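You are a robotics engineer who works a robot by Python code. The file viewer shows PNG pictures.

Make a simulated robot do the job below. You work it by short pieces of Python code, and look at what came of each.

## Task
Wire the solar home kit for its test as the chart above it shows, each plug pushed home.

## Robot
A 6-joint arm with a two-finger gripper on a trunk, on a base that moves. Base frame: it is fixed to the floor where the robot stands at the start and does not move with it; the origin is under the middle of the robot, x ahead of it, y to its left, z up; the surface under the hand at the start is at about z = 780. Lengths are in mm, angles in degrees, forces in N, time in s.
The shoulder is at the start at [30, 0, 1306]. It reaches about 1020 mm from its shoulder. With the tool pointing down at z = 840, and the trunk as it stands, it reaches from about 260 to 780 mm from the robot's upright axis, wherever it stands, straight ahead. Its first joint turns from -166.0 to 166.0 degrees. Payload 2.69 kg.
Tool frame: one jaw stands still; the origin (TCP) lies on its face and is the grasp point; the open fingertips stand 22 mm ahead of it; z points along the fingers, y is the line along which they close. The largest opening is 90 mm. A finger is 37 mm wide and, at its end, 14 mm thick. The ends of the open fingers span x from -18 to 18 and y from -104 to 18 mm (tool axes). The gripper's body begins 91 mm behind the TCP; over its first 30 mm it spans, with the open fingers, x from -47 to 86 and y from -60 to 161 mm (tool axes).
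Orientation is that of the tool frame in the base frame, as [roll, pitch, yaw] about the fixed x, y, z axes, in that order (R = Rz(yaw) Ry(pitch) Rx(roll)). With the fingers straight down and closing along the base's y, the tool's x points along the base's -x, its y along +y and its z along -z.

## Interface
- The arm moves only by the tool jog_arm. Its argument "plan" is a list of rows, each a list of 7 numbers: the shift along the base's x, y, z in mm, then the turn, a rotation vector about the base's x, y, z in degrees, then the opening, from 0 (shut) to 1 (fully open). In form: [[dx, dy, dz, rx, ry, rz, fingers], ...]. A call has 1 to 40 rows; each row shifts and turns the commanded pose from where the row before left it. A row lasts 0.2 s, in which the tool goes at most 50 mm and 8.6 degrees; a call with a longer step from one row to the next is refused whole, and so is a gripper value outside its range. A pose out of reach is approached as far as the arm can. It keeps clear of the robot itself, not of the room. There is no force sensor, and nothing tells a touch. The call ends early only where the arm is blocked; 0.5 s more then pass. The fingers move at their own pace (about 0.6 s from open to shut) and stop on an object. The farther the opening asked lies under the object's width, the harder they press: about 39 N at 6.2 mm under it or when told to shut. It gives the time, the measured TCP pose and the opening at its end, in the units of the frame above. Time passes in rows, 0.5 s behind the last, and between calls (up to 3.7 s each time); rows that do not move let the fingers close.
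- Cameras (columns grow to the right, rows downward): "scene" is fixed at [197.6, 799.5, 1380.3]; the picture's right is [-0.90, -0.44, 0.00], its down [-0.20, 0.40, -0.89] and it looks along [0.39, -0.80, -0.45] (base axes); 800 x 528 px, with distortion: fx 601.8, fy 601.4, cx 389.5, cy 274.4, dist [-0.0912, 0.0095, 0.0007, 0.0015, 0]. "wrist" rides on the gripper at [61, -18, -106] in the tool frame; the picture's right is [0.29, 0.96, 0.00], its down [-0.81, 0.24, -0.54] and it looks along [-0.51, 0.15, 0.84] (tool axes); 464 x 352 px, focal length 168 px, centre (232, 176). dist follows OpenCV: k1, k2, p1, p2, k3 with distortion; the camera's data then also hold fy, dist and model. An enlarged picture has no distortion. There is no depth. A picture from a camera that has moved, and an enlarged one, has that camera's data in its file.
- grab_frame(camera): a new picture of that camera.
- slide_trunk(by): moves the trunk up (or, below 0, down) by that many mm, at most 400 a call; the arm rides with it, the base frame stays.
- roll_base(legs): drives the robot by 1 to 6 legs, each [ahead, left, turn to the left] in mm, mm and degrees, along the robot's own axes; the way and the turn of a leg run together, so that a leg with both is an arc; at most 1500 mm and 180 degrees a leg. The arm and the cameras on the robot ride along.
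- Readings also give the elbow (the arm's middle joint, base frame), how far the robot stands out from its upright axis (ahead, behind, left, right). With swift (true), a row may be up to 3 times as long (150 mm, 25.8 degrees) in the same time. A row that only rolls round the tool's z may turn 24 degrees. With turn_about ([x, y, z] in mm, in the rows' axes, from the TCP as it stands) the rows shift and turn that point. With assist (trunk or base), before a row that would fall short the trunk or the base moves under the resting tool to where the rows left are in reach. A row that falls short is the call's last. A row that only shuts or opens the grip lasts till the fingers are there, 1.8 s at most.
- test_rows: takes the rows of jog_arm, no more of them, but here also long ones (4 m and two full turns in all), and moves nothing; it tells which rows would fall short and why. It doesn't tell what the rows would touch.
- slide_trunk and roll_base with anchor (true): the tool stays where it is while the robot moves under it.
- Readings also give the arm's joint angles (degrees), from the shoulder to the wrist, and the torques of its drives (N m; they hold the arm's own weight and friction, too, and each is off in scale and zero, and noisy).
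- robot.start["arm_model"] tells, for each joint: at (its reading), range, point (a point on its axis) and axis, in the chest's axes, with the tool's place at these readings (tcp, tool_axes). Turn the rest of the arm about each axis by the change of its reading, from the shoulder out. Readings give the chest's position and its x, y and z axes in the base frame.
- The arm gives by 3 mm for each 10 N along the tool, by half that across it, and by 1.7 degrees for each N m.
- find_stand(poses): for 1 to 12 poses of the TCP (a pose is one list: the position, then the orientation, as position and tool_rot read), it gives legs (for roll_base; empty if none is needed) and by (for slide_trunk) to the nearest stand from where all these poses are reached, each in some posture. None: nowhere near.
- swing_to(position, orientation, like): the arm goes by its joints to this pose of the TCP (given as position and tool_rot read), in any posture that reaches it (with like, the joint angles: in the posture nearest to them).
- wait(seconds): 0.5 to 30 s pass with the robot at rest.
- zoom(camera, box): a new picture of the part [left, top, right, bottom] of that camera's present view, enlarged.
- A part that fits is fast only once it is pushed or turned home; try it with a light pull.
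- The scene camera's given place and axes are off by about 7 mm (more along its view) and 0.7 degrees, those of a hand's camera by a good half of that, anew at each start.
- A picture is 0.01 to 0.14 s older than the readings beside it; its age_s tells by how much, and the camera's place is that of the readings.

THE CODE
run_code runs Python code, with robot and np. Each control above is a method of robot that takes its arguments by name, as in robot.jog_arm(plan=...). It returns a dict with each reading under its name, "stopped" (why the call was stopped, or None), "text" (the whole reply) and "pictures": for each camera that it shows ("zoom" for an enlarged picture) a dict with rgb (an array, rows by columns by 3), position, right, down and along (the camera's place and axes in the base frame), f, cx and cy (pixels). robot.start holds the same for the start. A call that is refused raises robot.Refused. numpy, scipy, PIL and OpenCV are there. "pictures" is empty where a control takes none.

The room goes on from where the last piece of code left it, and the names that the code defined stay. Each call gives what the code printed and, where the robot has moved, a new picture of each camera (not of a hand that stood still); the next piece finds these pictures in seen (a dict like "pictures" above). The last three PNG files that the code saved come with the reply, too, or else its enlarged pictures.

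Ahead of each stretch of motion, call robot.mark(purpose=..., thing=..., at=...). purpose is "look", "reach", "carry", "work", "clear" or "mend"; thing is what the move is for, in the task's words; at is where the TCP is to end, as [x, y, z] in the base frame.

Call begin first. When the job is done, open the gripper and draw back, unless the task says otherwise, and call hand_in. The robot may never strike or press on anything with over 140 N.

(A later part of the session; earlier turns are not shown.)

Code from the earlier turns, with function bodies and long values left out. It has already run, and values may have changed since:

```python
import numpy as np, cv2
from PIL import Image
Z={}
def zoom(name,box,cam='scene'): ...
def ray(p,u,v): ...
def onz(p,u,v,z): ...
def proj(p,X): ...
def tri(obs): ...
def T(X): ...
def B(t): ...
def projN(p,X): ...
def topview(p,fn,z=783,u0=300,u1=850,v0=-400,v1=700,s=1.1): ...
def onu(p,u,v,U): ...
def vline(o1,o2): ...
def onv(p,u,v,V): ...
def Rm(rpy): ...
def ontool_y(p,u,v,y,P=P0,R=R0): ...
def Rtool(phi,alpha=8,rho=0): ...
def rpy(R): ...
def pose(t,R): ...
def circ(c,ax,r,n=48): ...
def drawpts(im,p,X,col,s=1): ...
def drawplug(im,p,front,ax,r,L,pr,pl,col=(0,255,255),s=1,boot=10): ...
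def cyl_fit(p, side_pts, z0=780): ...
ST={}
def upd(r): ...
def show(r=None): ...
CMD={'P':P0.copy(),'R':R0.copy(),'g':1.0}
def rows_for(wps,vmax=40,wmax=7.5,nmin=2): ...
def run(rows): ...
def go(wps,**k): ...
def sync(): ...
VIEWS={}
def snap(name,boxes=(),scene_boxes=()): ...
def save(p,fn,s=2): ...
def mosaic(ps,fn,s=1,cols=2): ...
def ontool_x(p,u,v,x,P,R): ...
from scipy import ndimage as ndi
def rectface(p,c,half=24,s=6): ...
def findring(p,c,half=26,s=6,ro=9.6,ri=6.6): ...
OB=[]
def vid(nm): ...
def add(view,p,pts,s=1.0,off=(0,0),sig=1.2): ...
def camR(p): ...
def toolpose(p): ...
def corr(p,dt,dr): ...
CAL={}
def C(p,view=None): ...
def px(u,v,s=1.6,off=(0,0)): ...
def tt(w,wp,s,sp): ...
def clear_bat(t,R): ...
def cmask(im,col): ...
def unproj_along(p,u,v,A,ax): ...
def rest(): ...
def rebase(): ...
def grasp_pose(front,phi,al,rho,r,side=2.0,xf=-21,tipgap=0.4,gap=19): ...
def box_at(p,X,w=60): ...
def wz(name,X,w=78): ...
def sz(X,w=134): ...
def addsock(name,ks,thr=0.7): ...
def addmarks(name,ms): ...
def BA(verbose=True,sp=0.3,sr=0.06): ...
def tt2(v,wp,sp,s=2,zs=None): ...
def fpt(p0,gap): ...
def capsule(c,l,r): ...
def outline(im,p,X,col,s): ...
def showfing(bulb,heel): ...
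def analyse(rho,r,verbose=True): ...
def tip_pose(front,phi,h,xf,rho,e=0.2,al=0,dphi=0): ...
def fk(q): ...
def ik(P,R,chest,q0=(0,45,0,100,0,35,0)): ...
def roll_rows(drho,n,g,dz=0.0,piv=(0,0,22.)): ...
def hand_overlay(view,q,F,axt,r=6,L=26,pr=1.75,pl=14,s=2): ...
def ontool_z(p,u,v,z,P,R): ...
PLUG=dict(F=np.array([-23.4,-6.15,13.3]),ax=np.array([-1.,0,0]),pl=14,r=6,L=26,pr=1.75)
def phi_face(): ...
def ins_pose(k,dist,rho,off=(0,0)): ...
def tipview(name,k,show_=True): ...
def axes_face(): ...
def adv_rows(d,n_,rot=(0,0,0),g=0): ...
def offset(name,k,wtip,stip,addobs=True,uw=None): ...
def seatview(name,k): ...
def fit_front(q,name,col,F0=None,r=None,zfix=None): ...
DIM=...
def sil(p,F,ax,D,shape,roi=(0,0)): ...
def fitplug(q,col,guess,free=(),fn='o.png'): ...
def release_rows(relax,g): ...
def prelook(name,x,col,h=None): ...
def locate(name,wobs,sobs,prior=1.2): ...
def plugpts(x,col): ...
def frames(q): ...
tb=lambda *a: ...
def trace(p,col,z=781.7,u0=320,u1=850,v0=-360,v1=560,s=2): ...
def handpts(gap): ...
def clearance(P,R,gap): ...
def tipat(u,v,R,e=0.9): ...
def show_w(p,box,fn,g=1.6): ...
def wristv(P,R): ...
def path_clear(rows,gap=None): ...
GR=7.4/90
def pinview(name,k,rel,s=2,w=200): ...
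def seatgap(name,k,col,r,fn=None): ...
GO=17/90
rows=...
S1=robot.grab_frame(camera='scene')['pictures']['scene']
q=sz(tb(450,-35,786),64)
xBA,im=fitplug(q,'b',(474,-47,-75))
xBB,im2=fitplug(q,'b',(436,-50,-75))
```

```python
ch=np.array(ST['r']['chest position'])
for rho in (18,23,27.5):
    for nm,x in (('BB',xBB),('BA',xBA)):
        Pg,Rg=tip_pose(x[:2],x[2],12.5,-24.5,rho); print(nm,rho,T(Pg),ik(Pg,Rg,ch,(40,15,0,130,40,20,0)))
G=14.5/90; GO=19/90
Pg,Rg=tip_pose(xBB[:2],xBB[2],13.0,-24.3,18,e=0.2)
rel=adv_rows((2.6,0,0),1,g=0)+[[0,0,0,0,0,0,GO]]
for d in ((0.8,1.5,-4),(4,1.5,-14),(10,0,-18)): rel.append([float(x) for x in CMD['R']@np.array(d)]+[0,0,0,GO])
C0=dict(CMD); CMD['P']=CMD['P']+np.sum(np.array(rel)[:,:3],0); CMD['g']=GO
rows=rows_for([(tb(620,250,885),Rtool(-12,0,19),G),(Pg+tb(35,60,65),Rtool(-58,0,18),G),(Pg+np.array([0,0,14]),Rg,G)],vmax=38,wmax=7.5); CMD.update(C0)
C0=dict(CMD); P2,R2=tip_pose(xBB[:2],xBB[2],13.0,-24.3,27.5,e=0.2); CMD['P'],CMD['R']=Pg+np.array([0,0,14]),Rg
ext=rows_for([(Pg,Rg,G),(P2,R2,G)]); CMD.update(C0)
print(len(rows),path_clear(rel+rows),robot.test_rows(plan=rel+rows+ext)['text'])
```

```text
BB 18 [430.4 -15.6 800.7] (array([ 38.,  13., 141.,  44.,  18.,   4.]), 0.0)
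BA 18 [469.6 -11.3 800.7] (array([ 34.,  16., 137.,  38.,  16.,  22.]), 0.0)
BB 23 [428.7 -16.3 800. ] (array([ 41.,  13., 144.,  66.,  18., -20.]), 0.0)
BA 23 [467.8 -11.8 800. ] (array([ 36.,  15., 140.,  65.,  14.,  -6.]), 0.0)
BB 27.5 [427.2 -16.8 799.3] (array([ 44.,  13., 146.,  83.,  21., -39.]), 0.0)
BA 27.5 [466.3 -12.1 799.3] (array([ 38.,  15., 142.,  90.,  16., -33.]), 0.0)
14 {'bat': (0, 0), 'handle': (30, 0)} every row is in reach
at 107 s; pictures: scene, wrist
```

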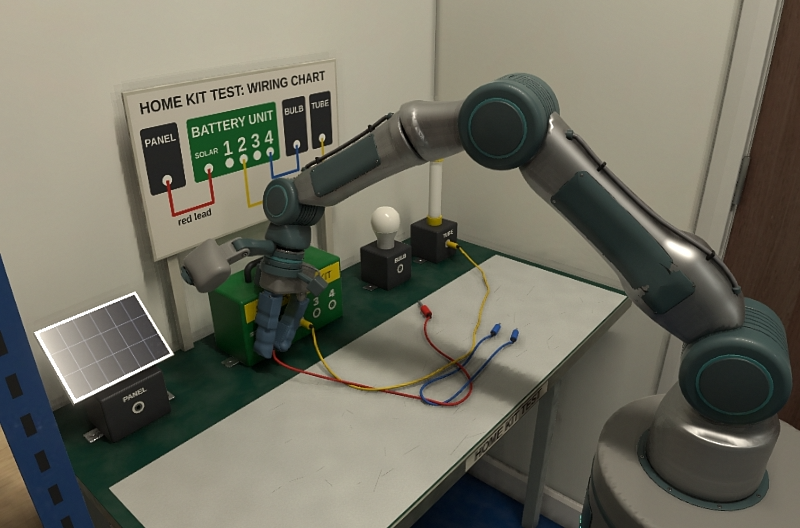

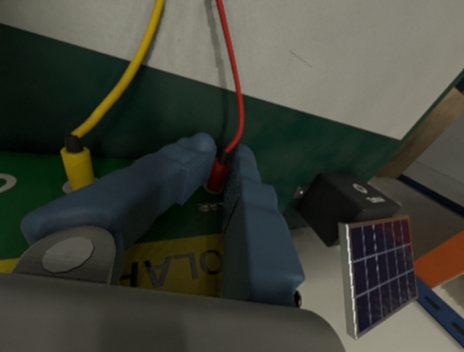

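```python
robot.mark(purpose='clear',thing='red plug in SOLAR',at=[float(x) for x in CMD['P']+np.sum(np.array(rel)[:,:3],0)])
run(rel)
robot.mark(purpose='reach',thing='blue lead, plug for socket 4',at=[float(x) for x in Pg])
run(rows); rest(); snap('at'); prelook('at',xBB,'b')
def seatcheck(k,col,w=44,g=1.8):
    n,l=axes_face(); S=B(CAL['X']['s'+k]); q=sz(S-15*n,w); im=np.clip(q['rgb']*g,0,255).astype(np.uint8); D=DIM[col]
    p=C(q); so=[o for o in OB if o[0]=='scene' and o[2]=='s'+k][0]; o,d=ray(C(so[1]),*so[3]); p['position']=p['position']+(S-o)-d*((S-o)@d)
    for dd,rr in ((0,D['r']),(D['L'],D['r']),(D['L']+10,2.5)): drawpts(im,p,circ(S-dd*n,n,rr),(0,255,255))
    return im
mosaic([seatcheck('S','r'),seatcheck('2','y')],'s0.png',0.9)
```

```text
stop None | t 108.5 | T [685.72, 308.83, 866.0] rot [159.7, -0.1, 165.0] gap 18.9 | q [2.0, 40.0, 0.0, 79.7, 23.6, 57.8, 0.6] | tq [1.27, -28.08, 1.12, -9.95, 0.33, 0.14, -0.13] | chest [53.9, 71.5, 957.7]
   meas-cmd (table) [-0.18, 0.15, 1.07] rot [0.3, 0.1, -0.1]
stop None | t 111.8 | T [430.57, -15.38, 814.6] rot [161.8, -0.2, 96.1] gap 14.5 | q [38.0, 10.1, 0.0, 140.9, 39.6, 20.2, 9.5] | tq [0.52, -12.78, 1.27, -6.19, -0.04, -0.02, -0.05] | chest [52.2, 70.2, 958.9]
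   meas-cmd (table) [-0.35, 0.25, -0.11] rot [0.26, -0.12, -0.07]
   rest [431.47, -15.45, 814.77] rest-cmd [0.56, 0.18, 0.06] rot [0.19, -0.09, -0.12]
at 112 s; pictures: scene, wrist, m.png, s0.png
```

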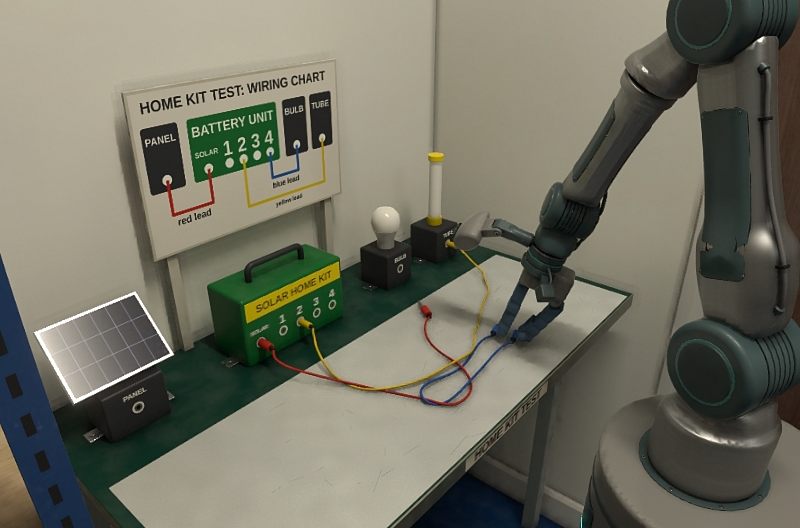

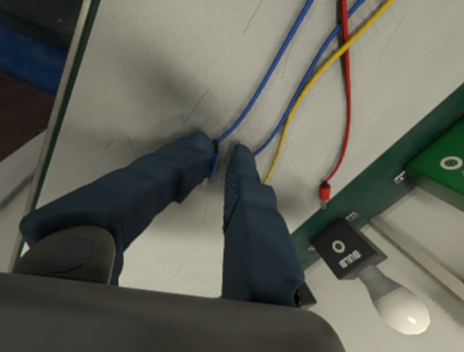

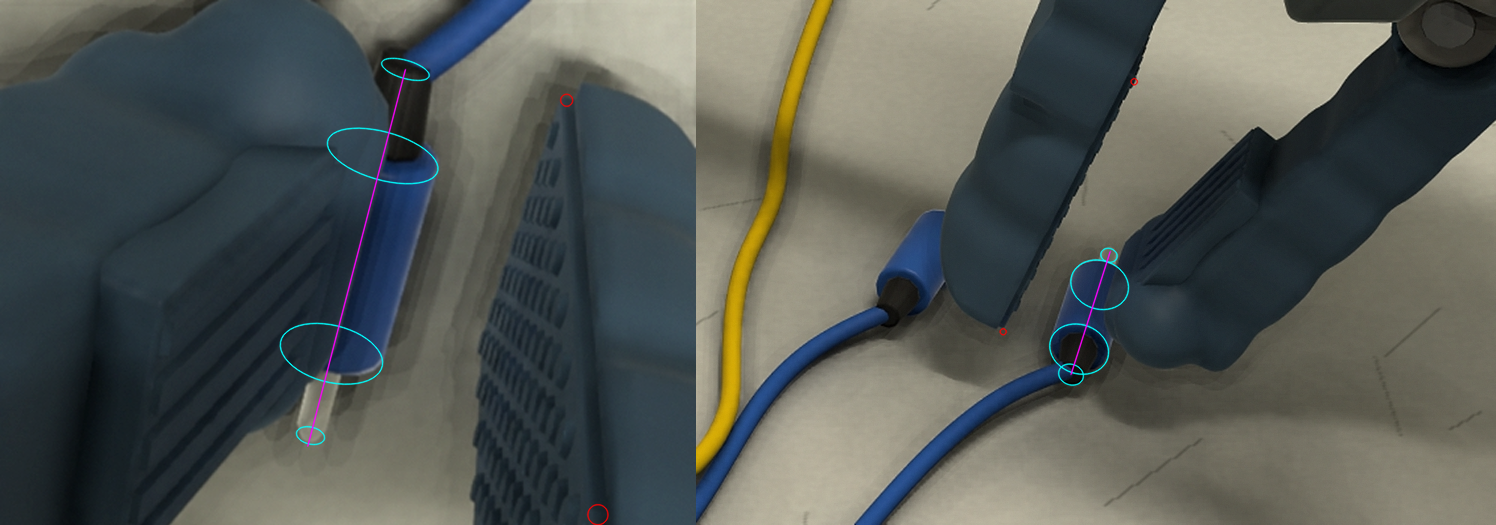

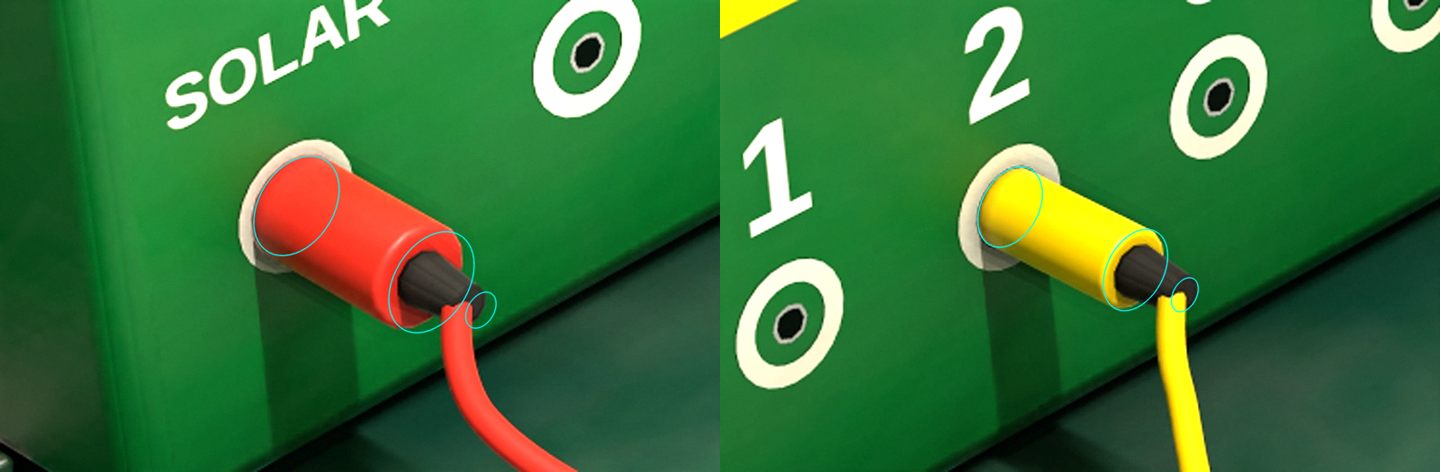

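```python
DIM['r'].update(L=26,r=7.0,pl=28.5,pr=3.15)
tp,bt=plugpts(xBB,'b')
P,R=locate('at',[(tp,(312,429)),(bt,(405,60))],[(CAL['F']['fNB'],(1002,327))])
CMD['P'],CMD['R']=P.copy(),R.copy(); print('to go',T(Pg-P))
go([(Pg+np.array([0,0,7]),Rg,G),(Pg+np.array([0,0,-0.3]),Rg,G)],vmax=6,nmin=3); P,R=rest()
snap('au'); prelook('au',xBB,'b')
```

```text
shift [0.36, -0.69, 0.34] res [-0.8 -0.4  0.1  0.1  0.7  0.5]
to go [ -0.9   0.5 -14.4]
stop None | t 113.2 | T [429.89, -15.56, 800.9] rot [161.8, 0.0, 96.1] gap 14.5 | q [38.1, 12.2, 0.0, 141.4, 44.8, 18.2, 3.8] | tq [1.38, -12.22, 0.24, -4.55, -0.17, -0.29, -0.01] | chest [52.2, 70.4, 959.0]
   meas-cmd (table) [-1.03, 0.08, 0.49] rot [0.07, -0.19, -0.07]
   rest [430.52, -15.88, 800.96] rest-cmd [-0.39, -0.24, 0.55] rot [0.22, -0.18, -0.0]
at 113 s; pictures: scene, wrist, m.png
```

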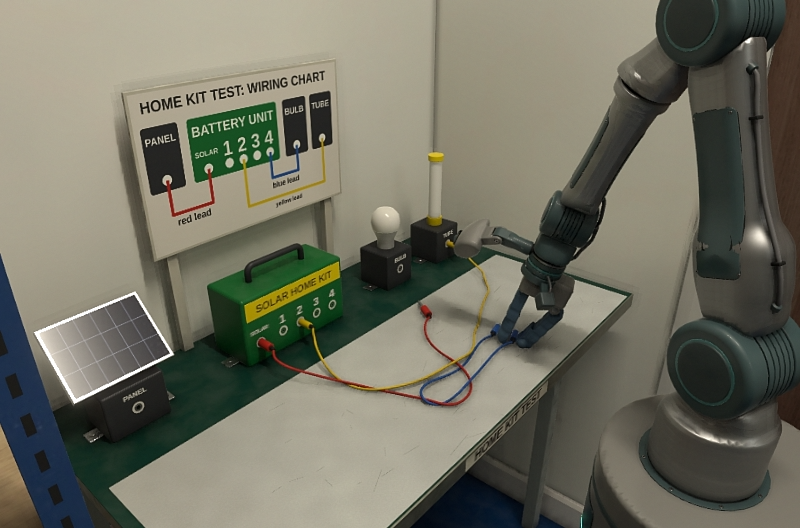

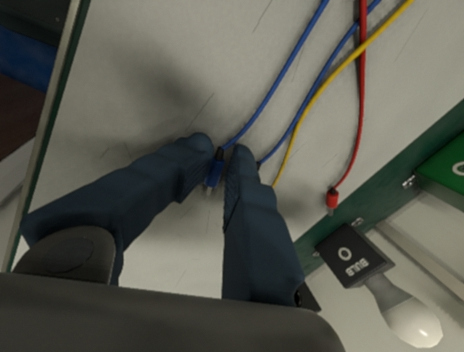

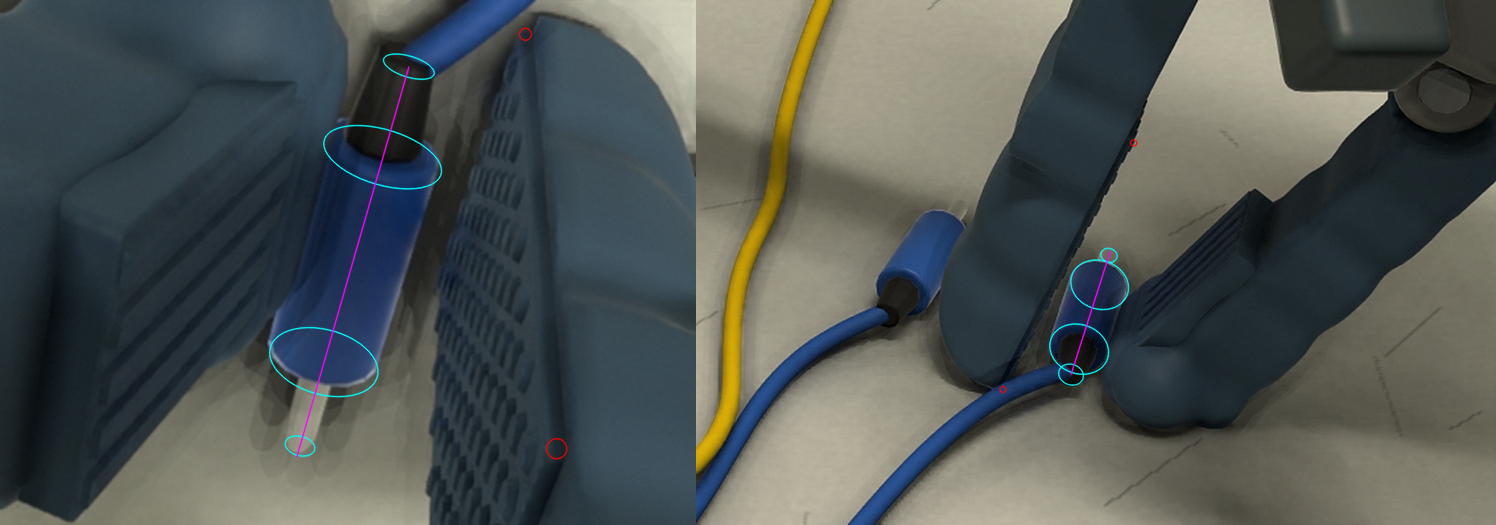

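```python
G2=10.0/90; GL=6.4/90
run([[0,0,-0.3,0,0,0,G2],[0,0,0,0,0,0,G2]]+roll_rows(9,3,G2,-1.2)+[[0,0,-0.6,0,0,0,G2],[0,0,0,0,0,0,G2],[0,0,0,0,0,0,GL]]); P,R=rest()
print('tip',T(P+R@np.array([0,0,22.])))
PLUG.update(F=np.array([-23.5,-6.1,12.3]),r=6,L=26,pr=1.7,pl=14)
snap('av',boxes=[[175,130,265,198]]); q=sz(B(np.array([*xBB[:2],786]))-12*B(np.array([np.cos(np.radians(xBB[2])),np.sin(np.radians(xBB[2])),0]))+np.array([0,0,12]),90); Z['av_0']=q
print(fit_front(VIEWS['av_0'],'av','b'))
Image.fromarray(hand_overlay('av',VIEWS['av_0'],PLUG['F'],PLUG['ax'])).save('m.png')
mosaic([np.clip(z['rgb'][200:500,180:620]*1.8,0,255).astype(np.uint8) for z in (Z['au_s'],q)],'s0.png',1.7)
```

```text
stop None | t 115.3 | T [425.79, -15.69, 799.4] rot [153.8, 0.1, 96.3] gap 7.9 | q [42.4, 12.1, 0.0, 145.8, 79.0, 19.8, -33.9] | tq [0.66, -7.74, 1.0, -2.27, -0.17, 0.22, -0.11] | chest [51.3, 70.3, 957.4]
   meas-cmd (table) [-2.14, 1.07, 2.41] rot [-0.38, 0.71, 0.13]
   rest [426.76, -16.33, 800.1] rest-cmd [-1.17, 0.43, 3.1] rot [-0.41, 0.62, -0.07]
tip [435.9 -13.  780.4]
(array([-22.9,  -6.1,  12.3]), 0.08)
at 115 s; pictures: scene, wrist, m.png, s0.png
```

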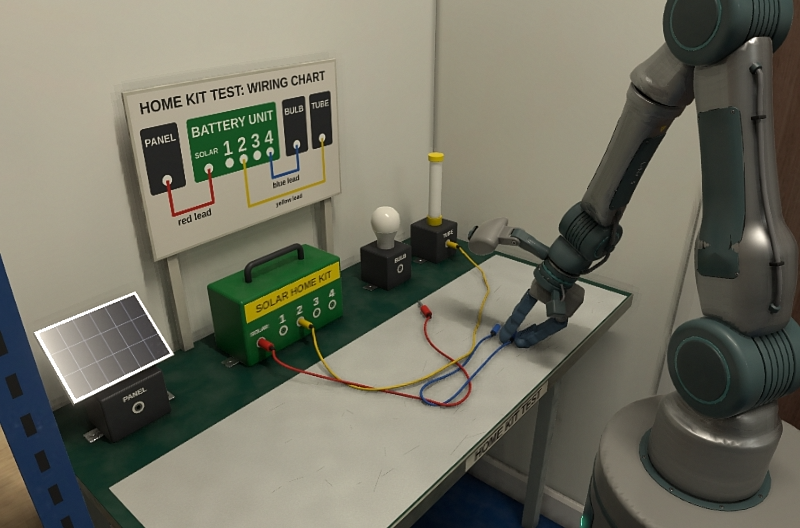

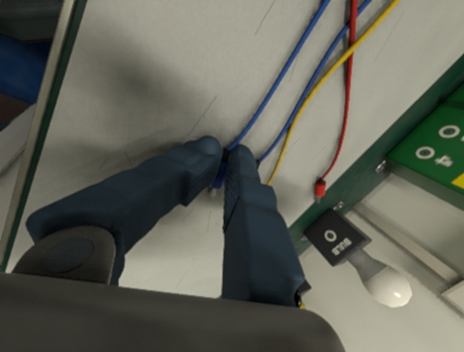

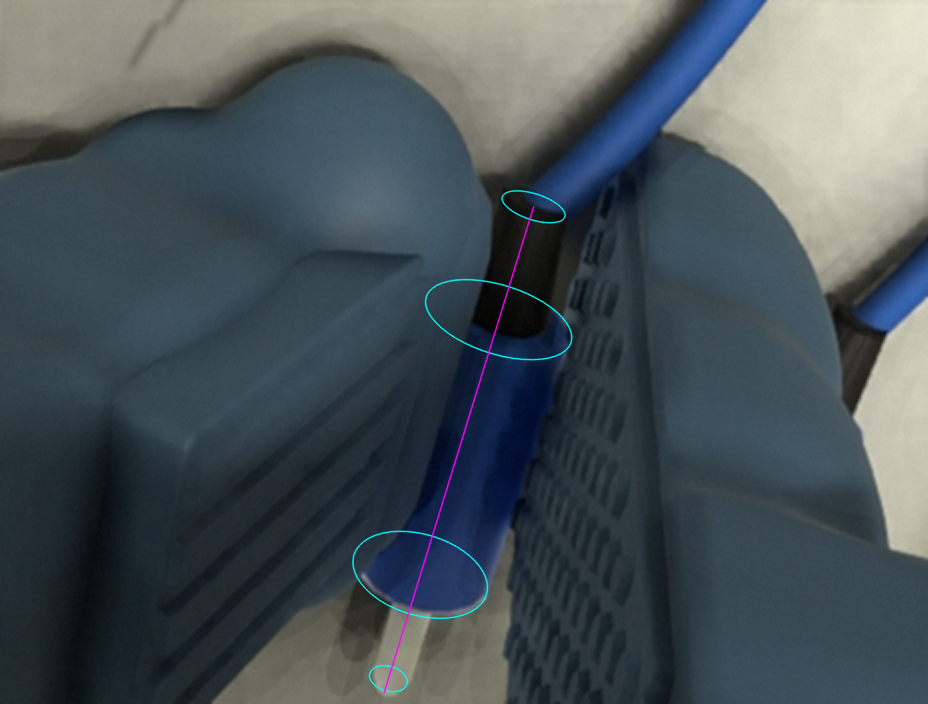

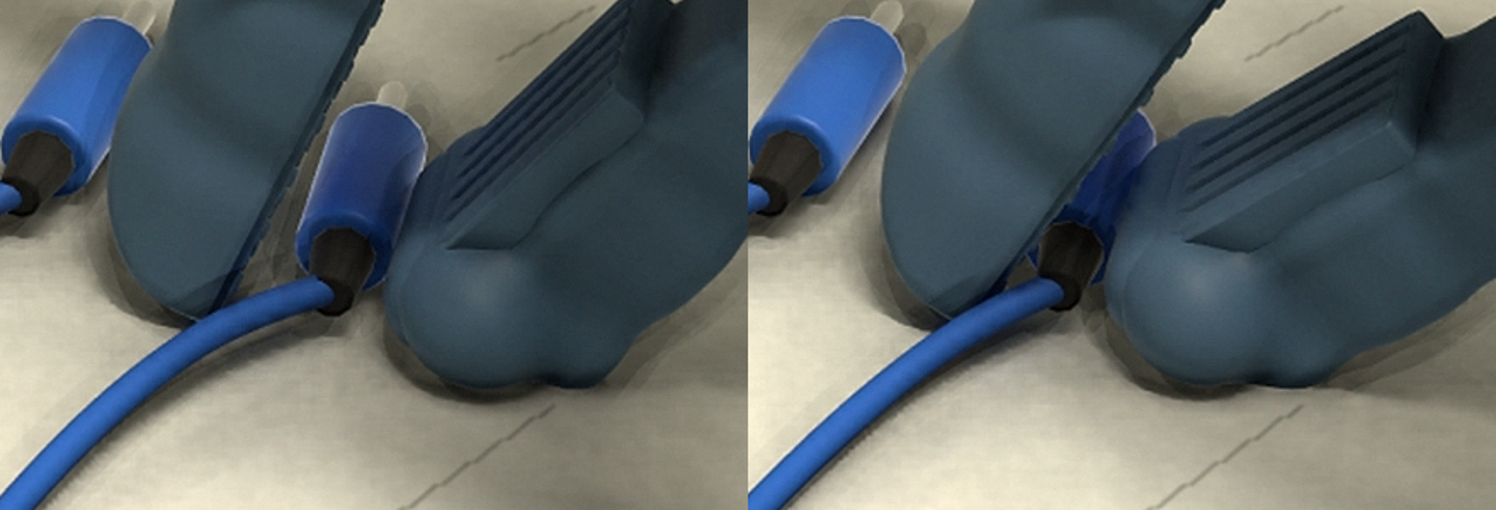

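```python
r=robot.grab_frame(camera='scene'); S1=r['pictures']['scene']
topview(C(S1),'top.png',z=782,u0=320,u1=850,v0=-360,v1=560,s=1.4)
save(S1['rgb'],'scene.png') if False else Image.fromarray(S1['rgb']).resize((1200,792),Image.BICUBIC).save('scene.png')
r=robot.grab_frame(camera='wrist'); Image.fromarray(r['pictures']['wrist']['rgb']).resize((928,704),Image.BICUBIC).save('w.png')
```

```text
at 115 s; pictures: top.png, scene.png, w.png
```

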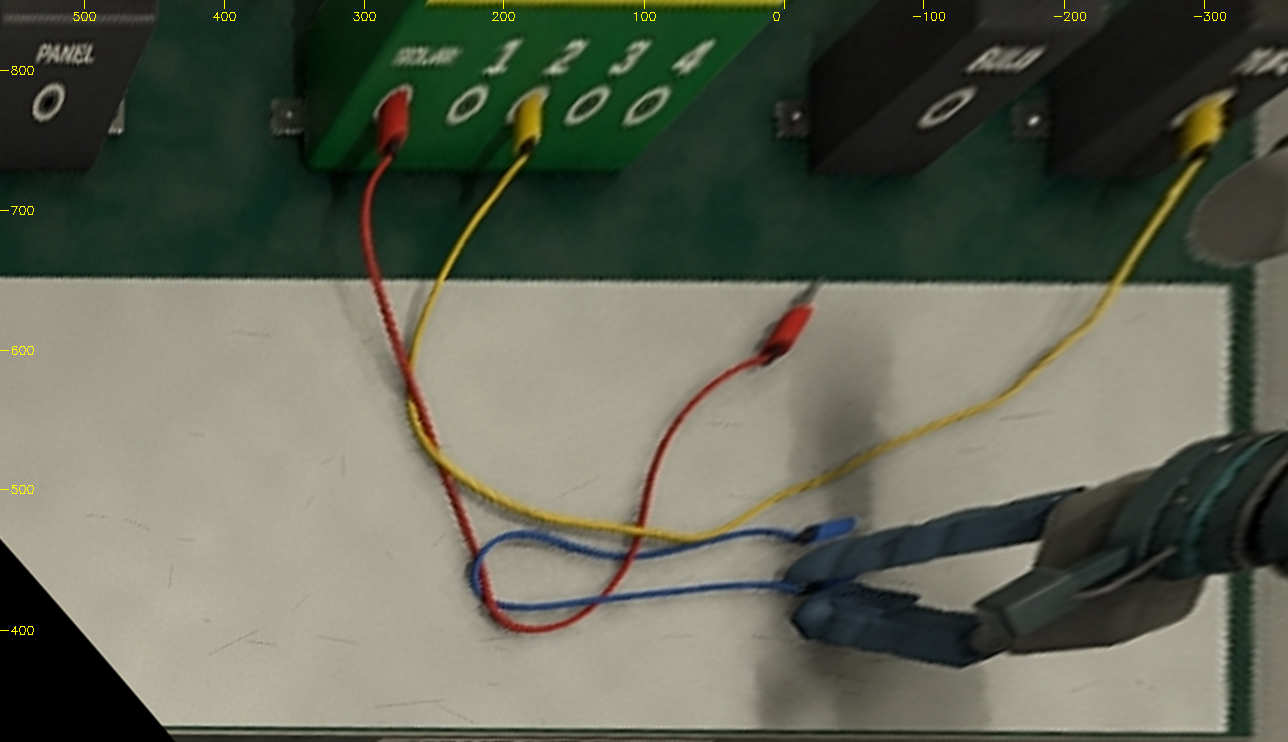

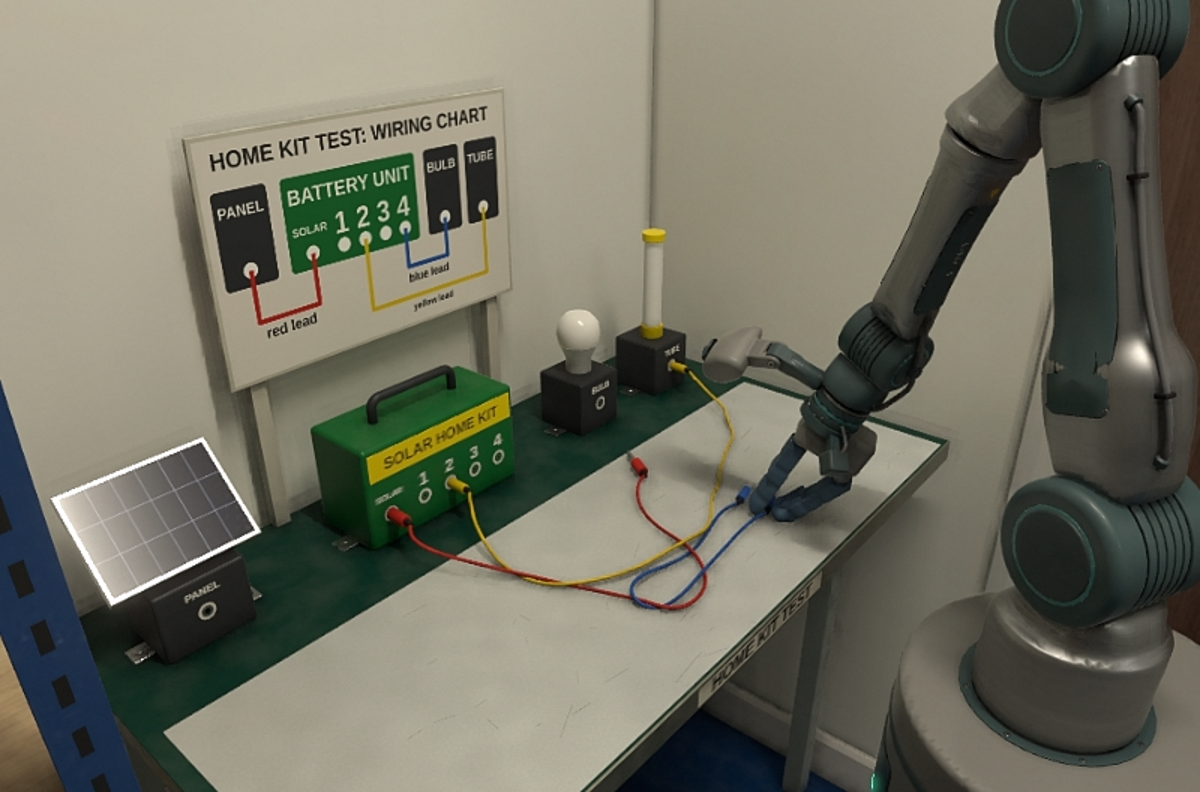

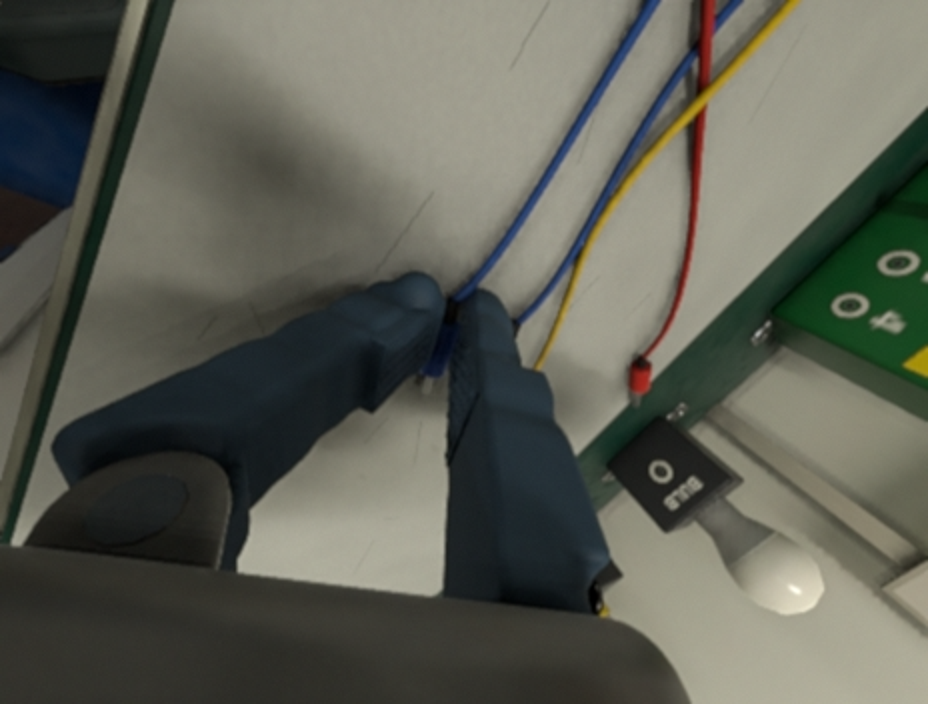

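```python
PLUG['F']=np.array([-22.9,-6.1,12.3])
Pi,Ri=ins_pose('4',8,13)
print('ins',np.round(T(Pi),1),clearance(Pi,Ri,8))
P0=CMD['P'].copy(); R0=CMD['R'].copy(); print(np.round(T(P0),1))
R1=Rtool(-66,0,24); R2=Rtool(-45,0,20)
wps=[(P0+np.array([0,0,14.])+B(np.array([2,1,0])),R0,GL),(B(np.array([440,-4,828.])),R1,GL),(B(np.array([490,40,834.])),R2,GL)]
rows=rows_for(wps,vmax=14,wmax=4)
print(len(rows)); print(robot.test_rows(plan=rows)['text'][:400])
robot.mark(purpose='carry',thing='blue plug to socket 4',at=[float(x) for x in Pi])
run(rows); snap('bb_c1')
q=wz('bb_c1',ST['P']+ST['R']@np.array([-10,-6,12]),90); save(np.clip(q['rgb']*1.5,0,255).astype(np.uint8),'m.png') if False else Image.fromarray(np.clip(q['rgb']*1.5,0,255).astype(np.uint8)).resize((928,704),Image.BICUBIC).save('m.png')
print(fit_front(q,'bb_c1','blue') if 'blue' in DIM else DIM.keys())
```

```text
ins [679.1 147.7 833.2] {'bat': 22, 'handle': 41}
[427.9 -16.8 797. ]
10
every row is in reach
stop None | t 117.7 | T [489.24, 41.72, 833.5] rot [160.0, 0.0, 120.8] gap 7.9 | q [30.4, 14.0, 0.0, 130.9, 36.6, 30.2, -2.3] | tq [0.99, -16.35, 1.03, -6.71, 0.33, 0.02, -0.01] | chest [53.1, 71.0, 956.3]
   meas-cmd (table) [-0.76, 1.72, -0.5] rot [0.0, -0.0, 0.3]
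dict_keys(['y', 'b', 'r'])
at 118 s; pictures: scene, wrist, m.png
```

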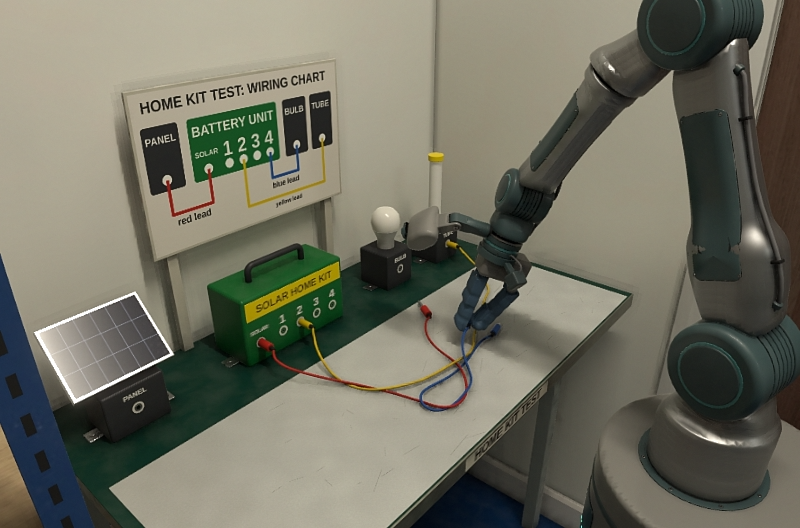

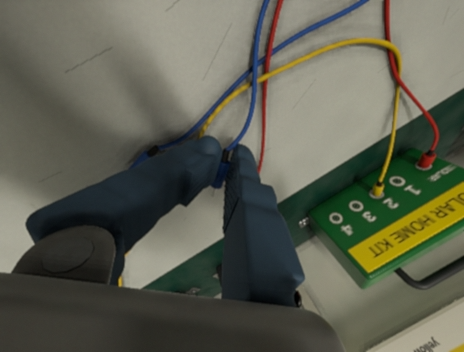

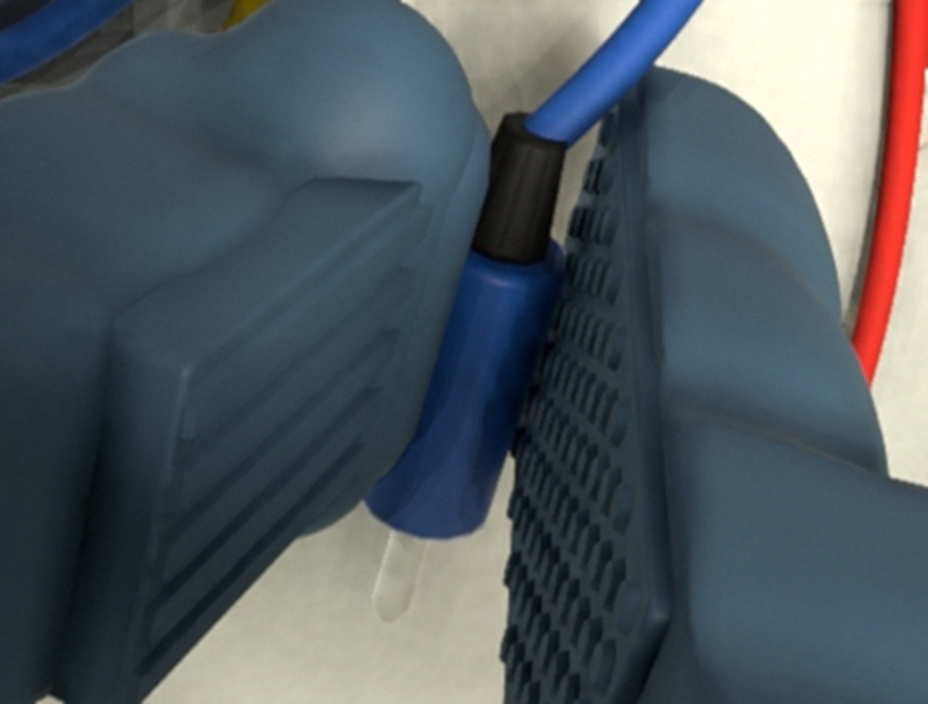

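```python
print(fit_front(q,'bb_c1','b'))
Pi,Ri=ins_pose('4',8,13)
n,l=axes_face()
wps=[(B(np.array([570,110,836.])),Rtool(-15,0,15.5),GL),(Pi-38*n+B(np.array([0,-2,1.])),Ri,GL),(Pi,Ri,GL)]
rows=rows_for(wps,vmax=18,wmax=5)
print(len(rows),path_clear(rows)); print(robot.test_rows(plan=rows)['text'][:400])
run(rows); snap('bb_i1'); tipview('bb_i1','4')
```

```text
(array([-22.8,  -6.1,  12.3]), 0.07)
15 {'bat': (22, 14), 'handle': (41, 14)}
every row is in reach
stop None | t 121.1 | T [677.37, 147.4, 834.3] rot [167.0, 0.1, 165.2] gap 7.9 | q [13.9, 38.5, 0.0, 86.3, 15.8, 55.7, -8.2] | tq [0.89, -28.01, 1.28, -9.9, 0.38, -0.1, -0.01] | chest [53.9, 69.7, 957.3]
   meas-cmd (table) [-1.76, -0.27, 1.15] rot [-0.0, -0.1, 0.1]
pred wrist tip [372.  210.5] scene tip [1127.1  282.8]
at 121 s; pictures: scene, wrist, m.png
```

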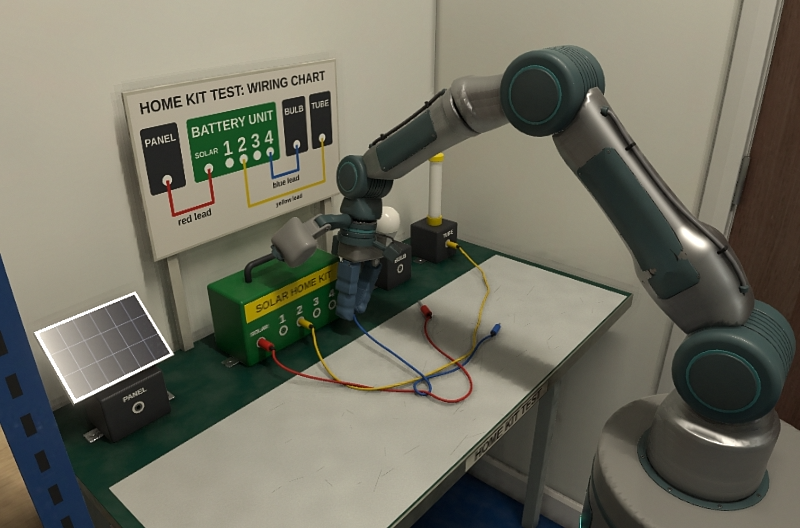

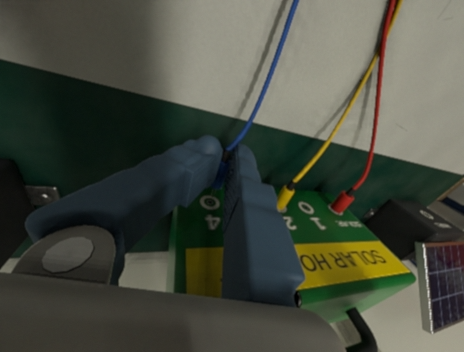

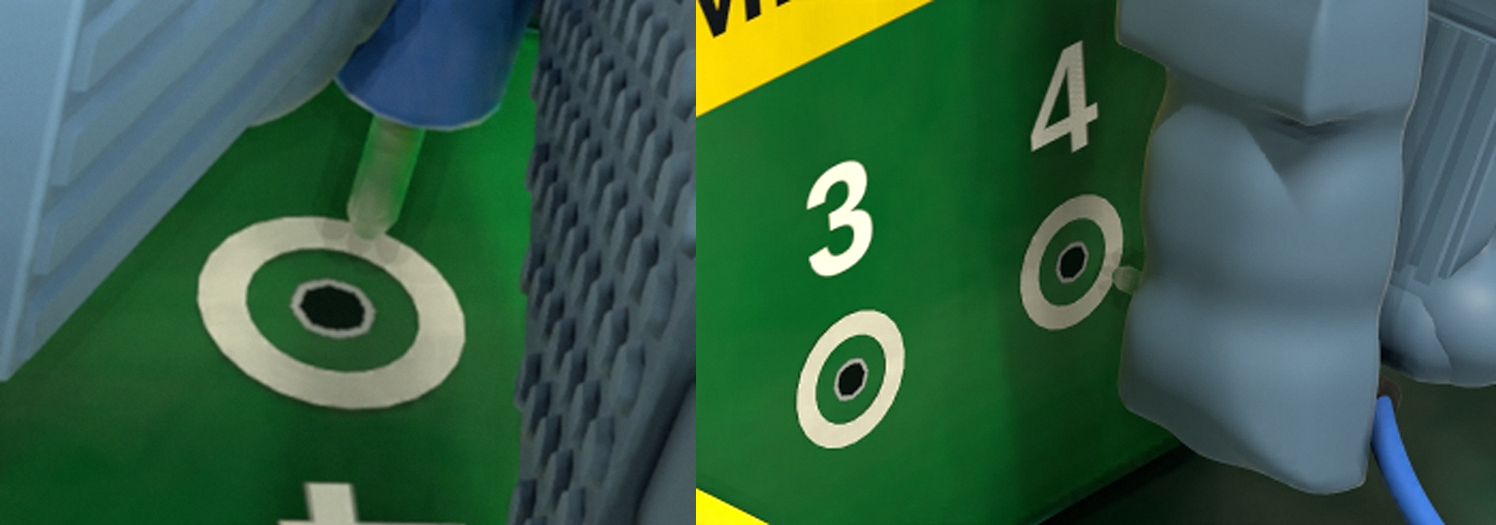

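```python
o=offset('bb_i1','4',(373,214),(1128,279))
S1=seen['scene']; topview(C(S1),'top.png',z=782,u0=320,u1=850,v0=-360,v1=560,s=1.4)
q=sz(B(np.array([470,150,782.])),110); Image.fromarray(q['rgb']).save('z.png')
```

```text
ring [333.3, 307.9] 0.88 cam shift [0.44, 0.03, 0.43]
tip centre - socket, by model depth [-9.91, 0.32, 1.21]
tip centre - socket, triangulated [-10.52, 0.1, 1.51] [0.3 0.3] in tool [-34.87, -6.11, 11.96]
pin direction (yaw, pitch) [0.1 0.1]
at 121 s; pictures: top.png, z.png
```

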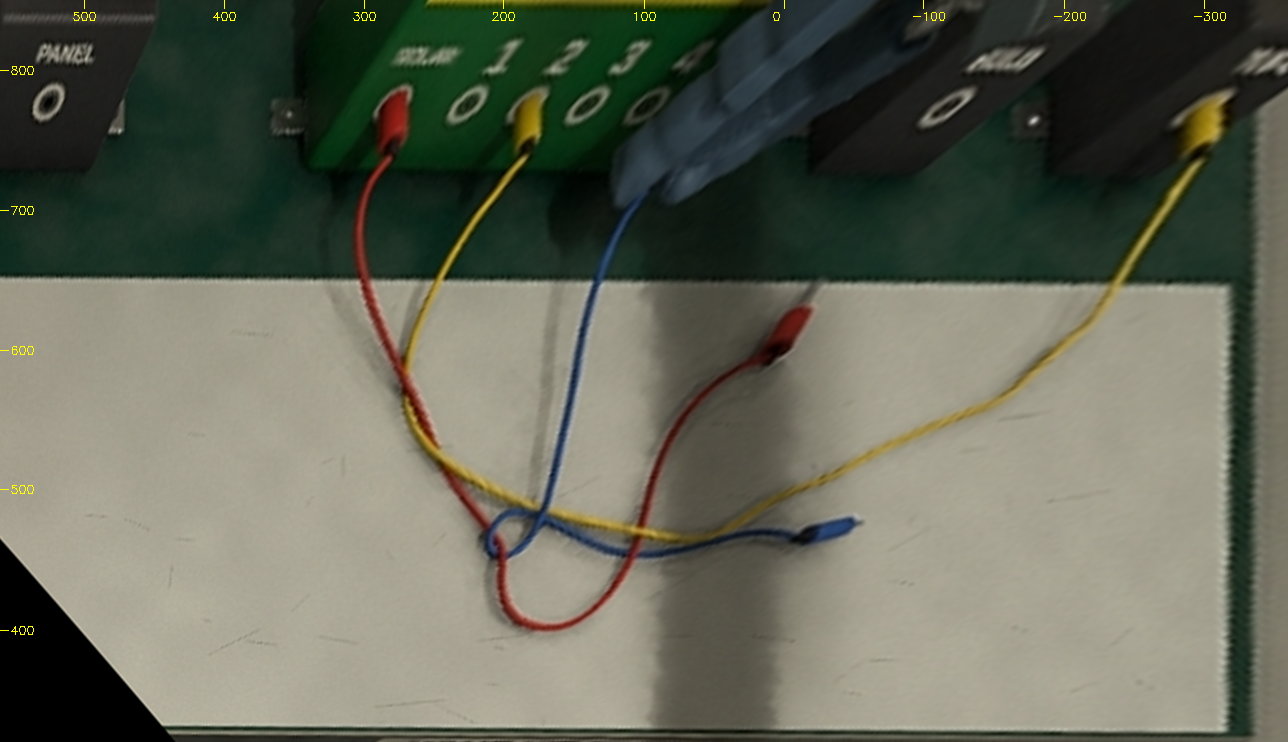

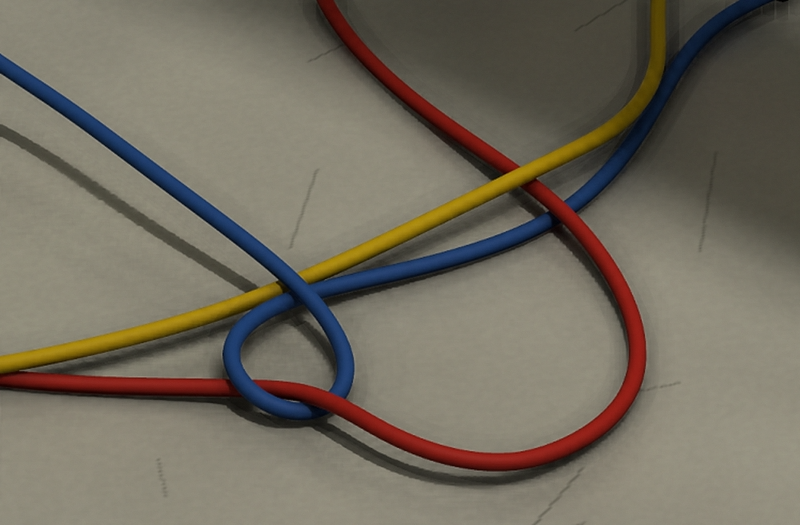

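```python
run(adv_rows((7.3,-0.2,-1.3),3,g=GL)); snap('bb_i2'); tipview('bb_i2','4')
```

```text
stop None | t 122.0 | T [685.02, 148.96, 832.4] rot [167.0, 0.1, 165.2] gap 7.9 | q [13.9, 39.5, 0.0, 84.8, 15.7, 56.2, -8.0] | tq [-0.08, -28.3, 1.33, -8.87, 0.27, 0.01, -0.09] | chest [53.9, 69.7, 957.3]
   meas-cmd (table) [-1.41, 1.54, 0.55] rot [-0.0, -0.1, 0.1]
pred wrist tip [358.2 252.2] scene tip [1109.9  272.9]
at 122 s; pictures: scene, wrist, m.png
```

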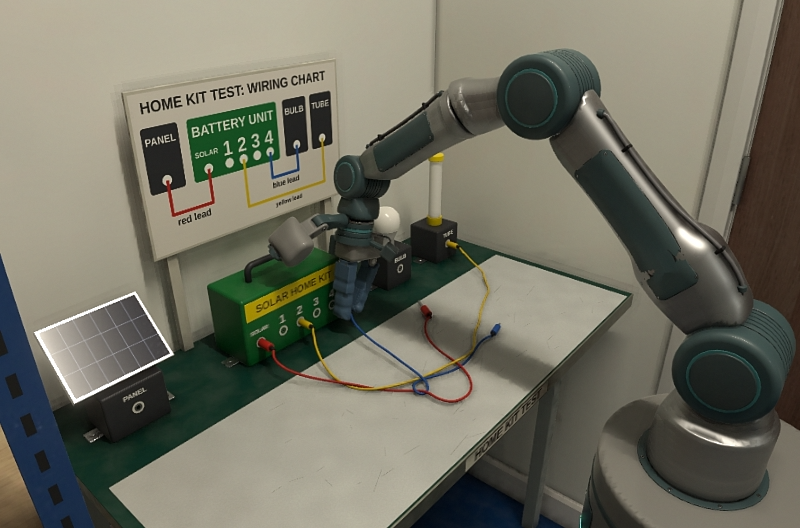

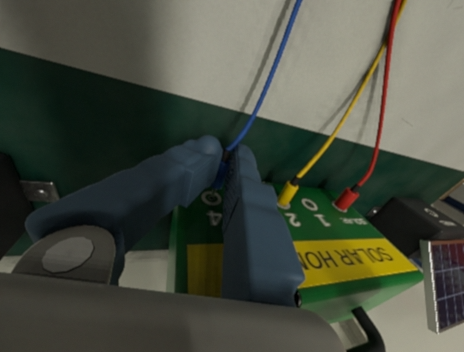

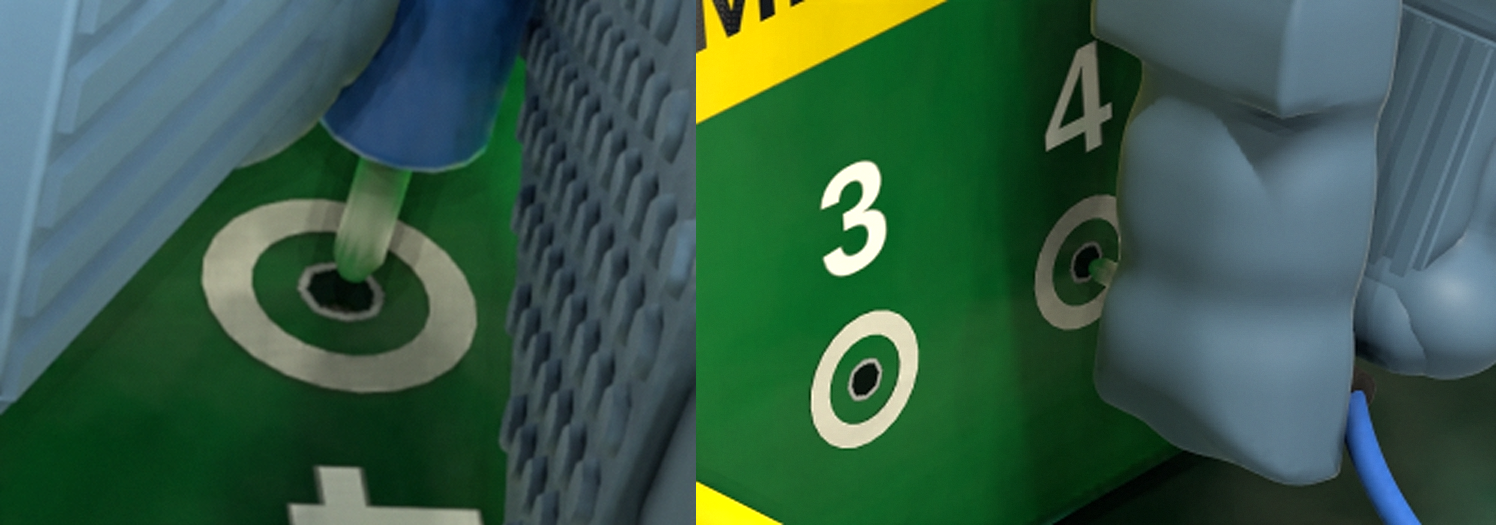

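```python
o=offset('bb_i2','4',(359,256),(1102,269))
```

```text
ring [341.7, 290.7] 0.86 cam shift [0.33, 0.86, 0.59]
tip centre - socket, by model depth [-3.27, 0.42, 0.08]
tip centre - socket, triangulated [-3.41, 0.36, 0.28] [0. 0.] in tool [-35.36, -5.99, 12.09]
pin direction (yaw, pitch) [0.  0.1]
at 122 s; pictures: none, as the robot has not moved
```

```python
robot.mark(purpose='work',thing='blue plug into socket 4',at=[float(x) for x in CMD['P']+16*n])
run(adv_rows((1.4,-0.35,-0.15),1,g=GL)+adv_rows((9.0,0,0),4,g=GL)); snap('bb_i3'); seatview('bb_i3','4'); print(fit_front(VIEWS['bb_i3_w'],'bb_i3','b')); seatgap('bb_i3','4','b',5.9)
```

```text
stop None | t 123.3 | T [694.23, 147.73, 833.0] rot [167.0, 0.1, 165.1] gap 7.9 | q [13.9, 40.9, 0.0, 82.3, 15.5, 57.4, -7.4] | tq [0.79, -27.98, 0.73, -11.2, 0.61, -1.08, -0.18] | chest [53.0, 70.9, 957.8]
   meas-cmd (table) [-2.61, 0.73, 1.3] rot [-0.0, -0.1, -0.0]
model front - socket [-6.09, 1.44, -0.07]
(array([-23. ,  -6.1,  12.3]), 0.12)
bb_i3 ring outer 9.4 rim 5.65 band 3.7 gap 0.0
at 123 s; pictures: scene, wrist, m.png
```

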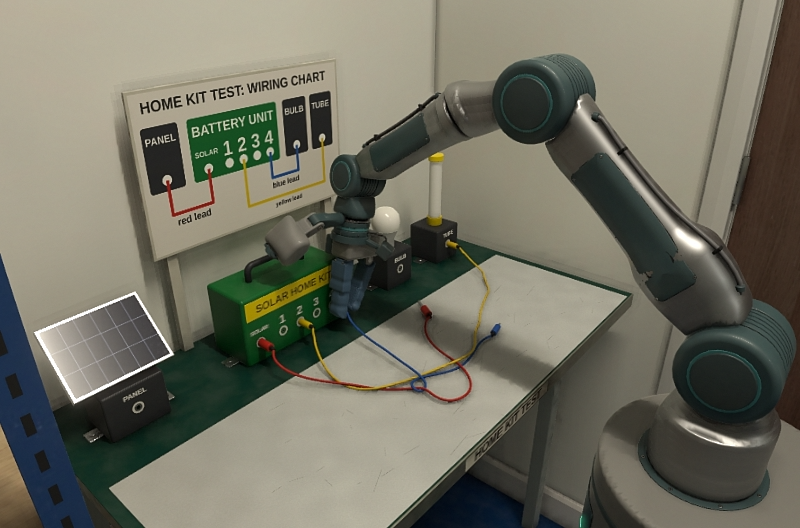

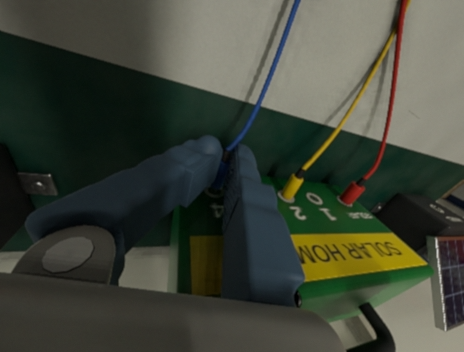

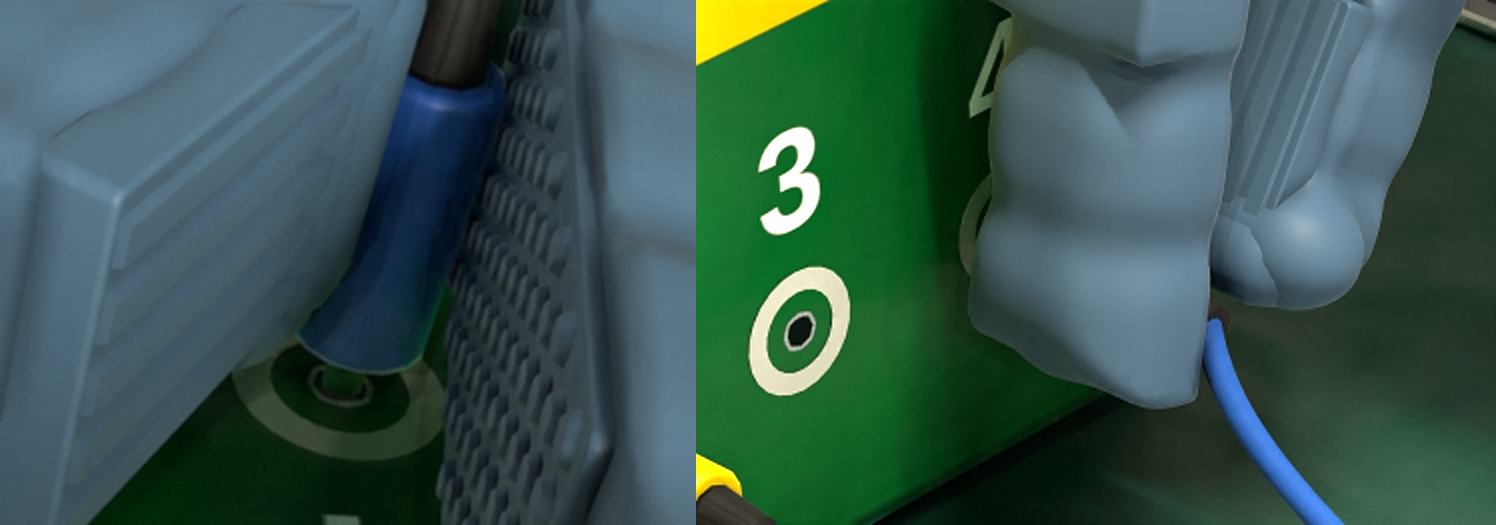

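```python
def trow(d,g):
    return [float(x) for x in list(CMD['R']@np.array(d,float))+[0,0,0,g]]
G17=17/90
rows=[trow((0.8,0,0),GL),trow((0.6,0.4,0),G17),trow((0.2,0.8,1.5),G17),trow((0,0.2,4.5),G17),trow((0,0,3.0),G17)]
print(path_clear(rows))
run(rows); snap('bb_i4'); seatview('bb_i4','4')
PLUG['F']=np.array([-23.5,-7.5,3.3]); 
P,R=toolpose(VIEWS['bb_i4']); S=B(CAL['X']['s4']); print('socket in tool',np.round(R.T@(S-P),2)); print(fit_front(VIEWS['bb_i4_w'],'bb_i4','b'))
```

```text
{'bat': (5, 0), 'handle': (24, 4)}
stop None | t 124.7 | T [694.86, 150.47, 826.6] rot [167.0, 0.1, 164.9] gap 17.0 | q [13.7, 41.2, 0.0, 82.6, 15.6, 56.6, -7.4] | tq [-0.63, -24.65, 0.77, -6.12, 0.16, 0.58, 0.0] | chest [53.5, 70.9, 957.9]
   meas-cmd (table) [-0.4, 0.07, 3.35] rot [-0.0, -0.1, -0.2]
model front - socket [-5.79, 2.05, -6.36]
socket in tool [-28.7  -6.7   5.7]
(array([-20.4,  -7.5,   3.3]), 0.08)
at 125 s; pictures: scene, wrist, m.png
```

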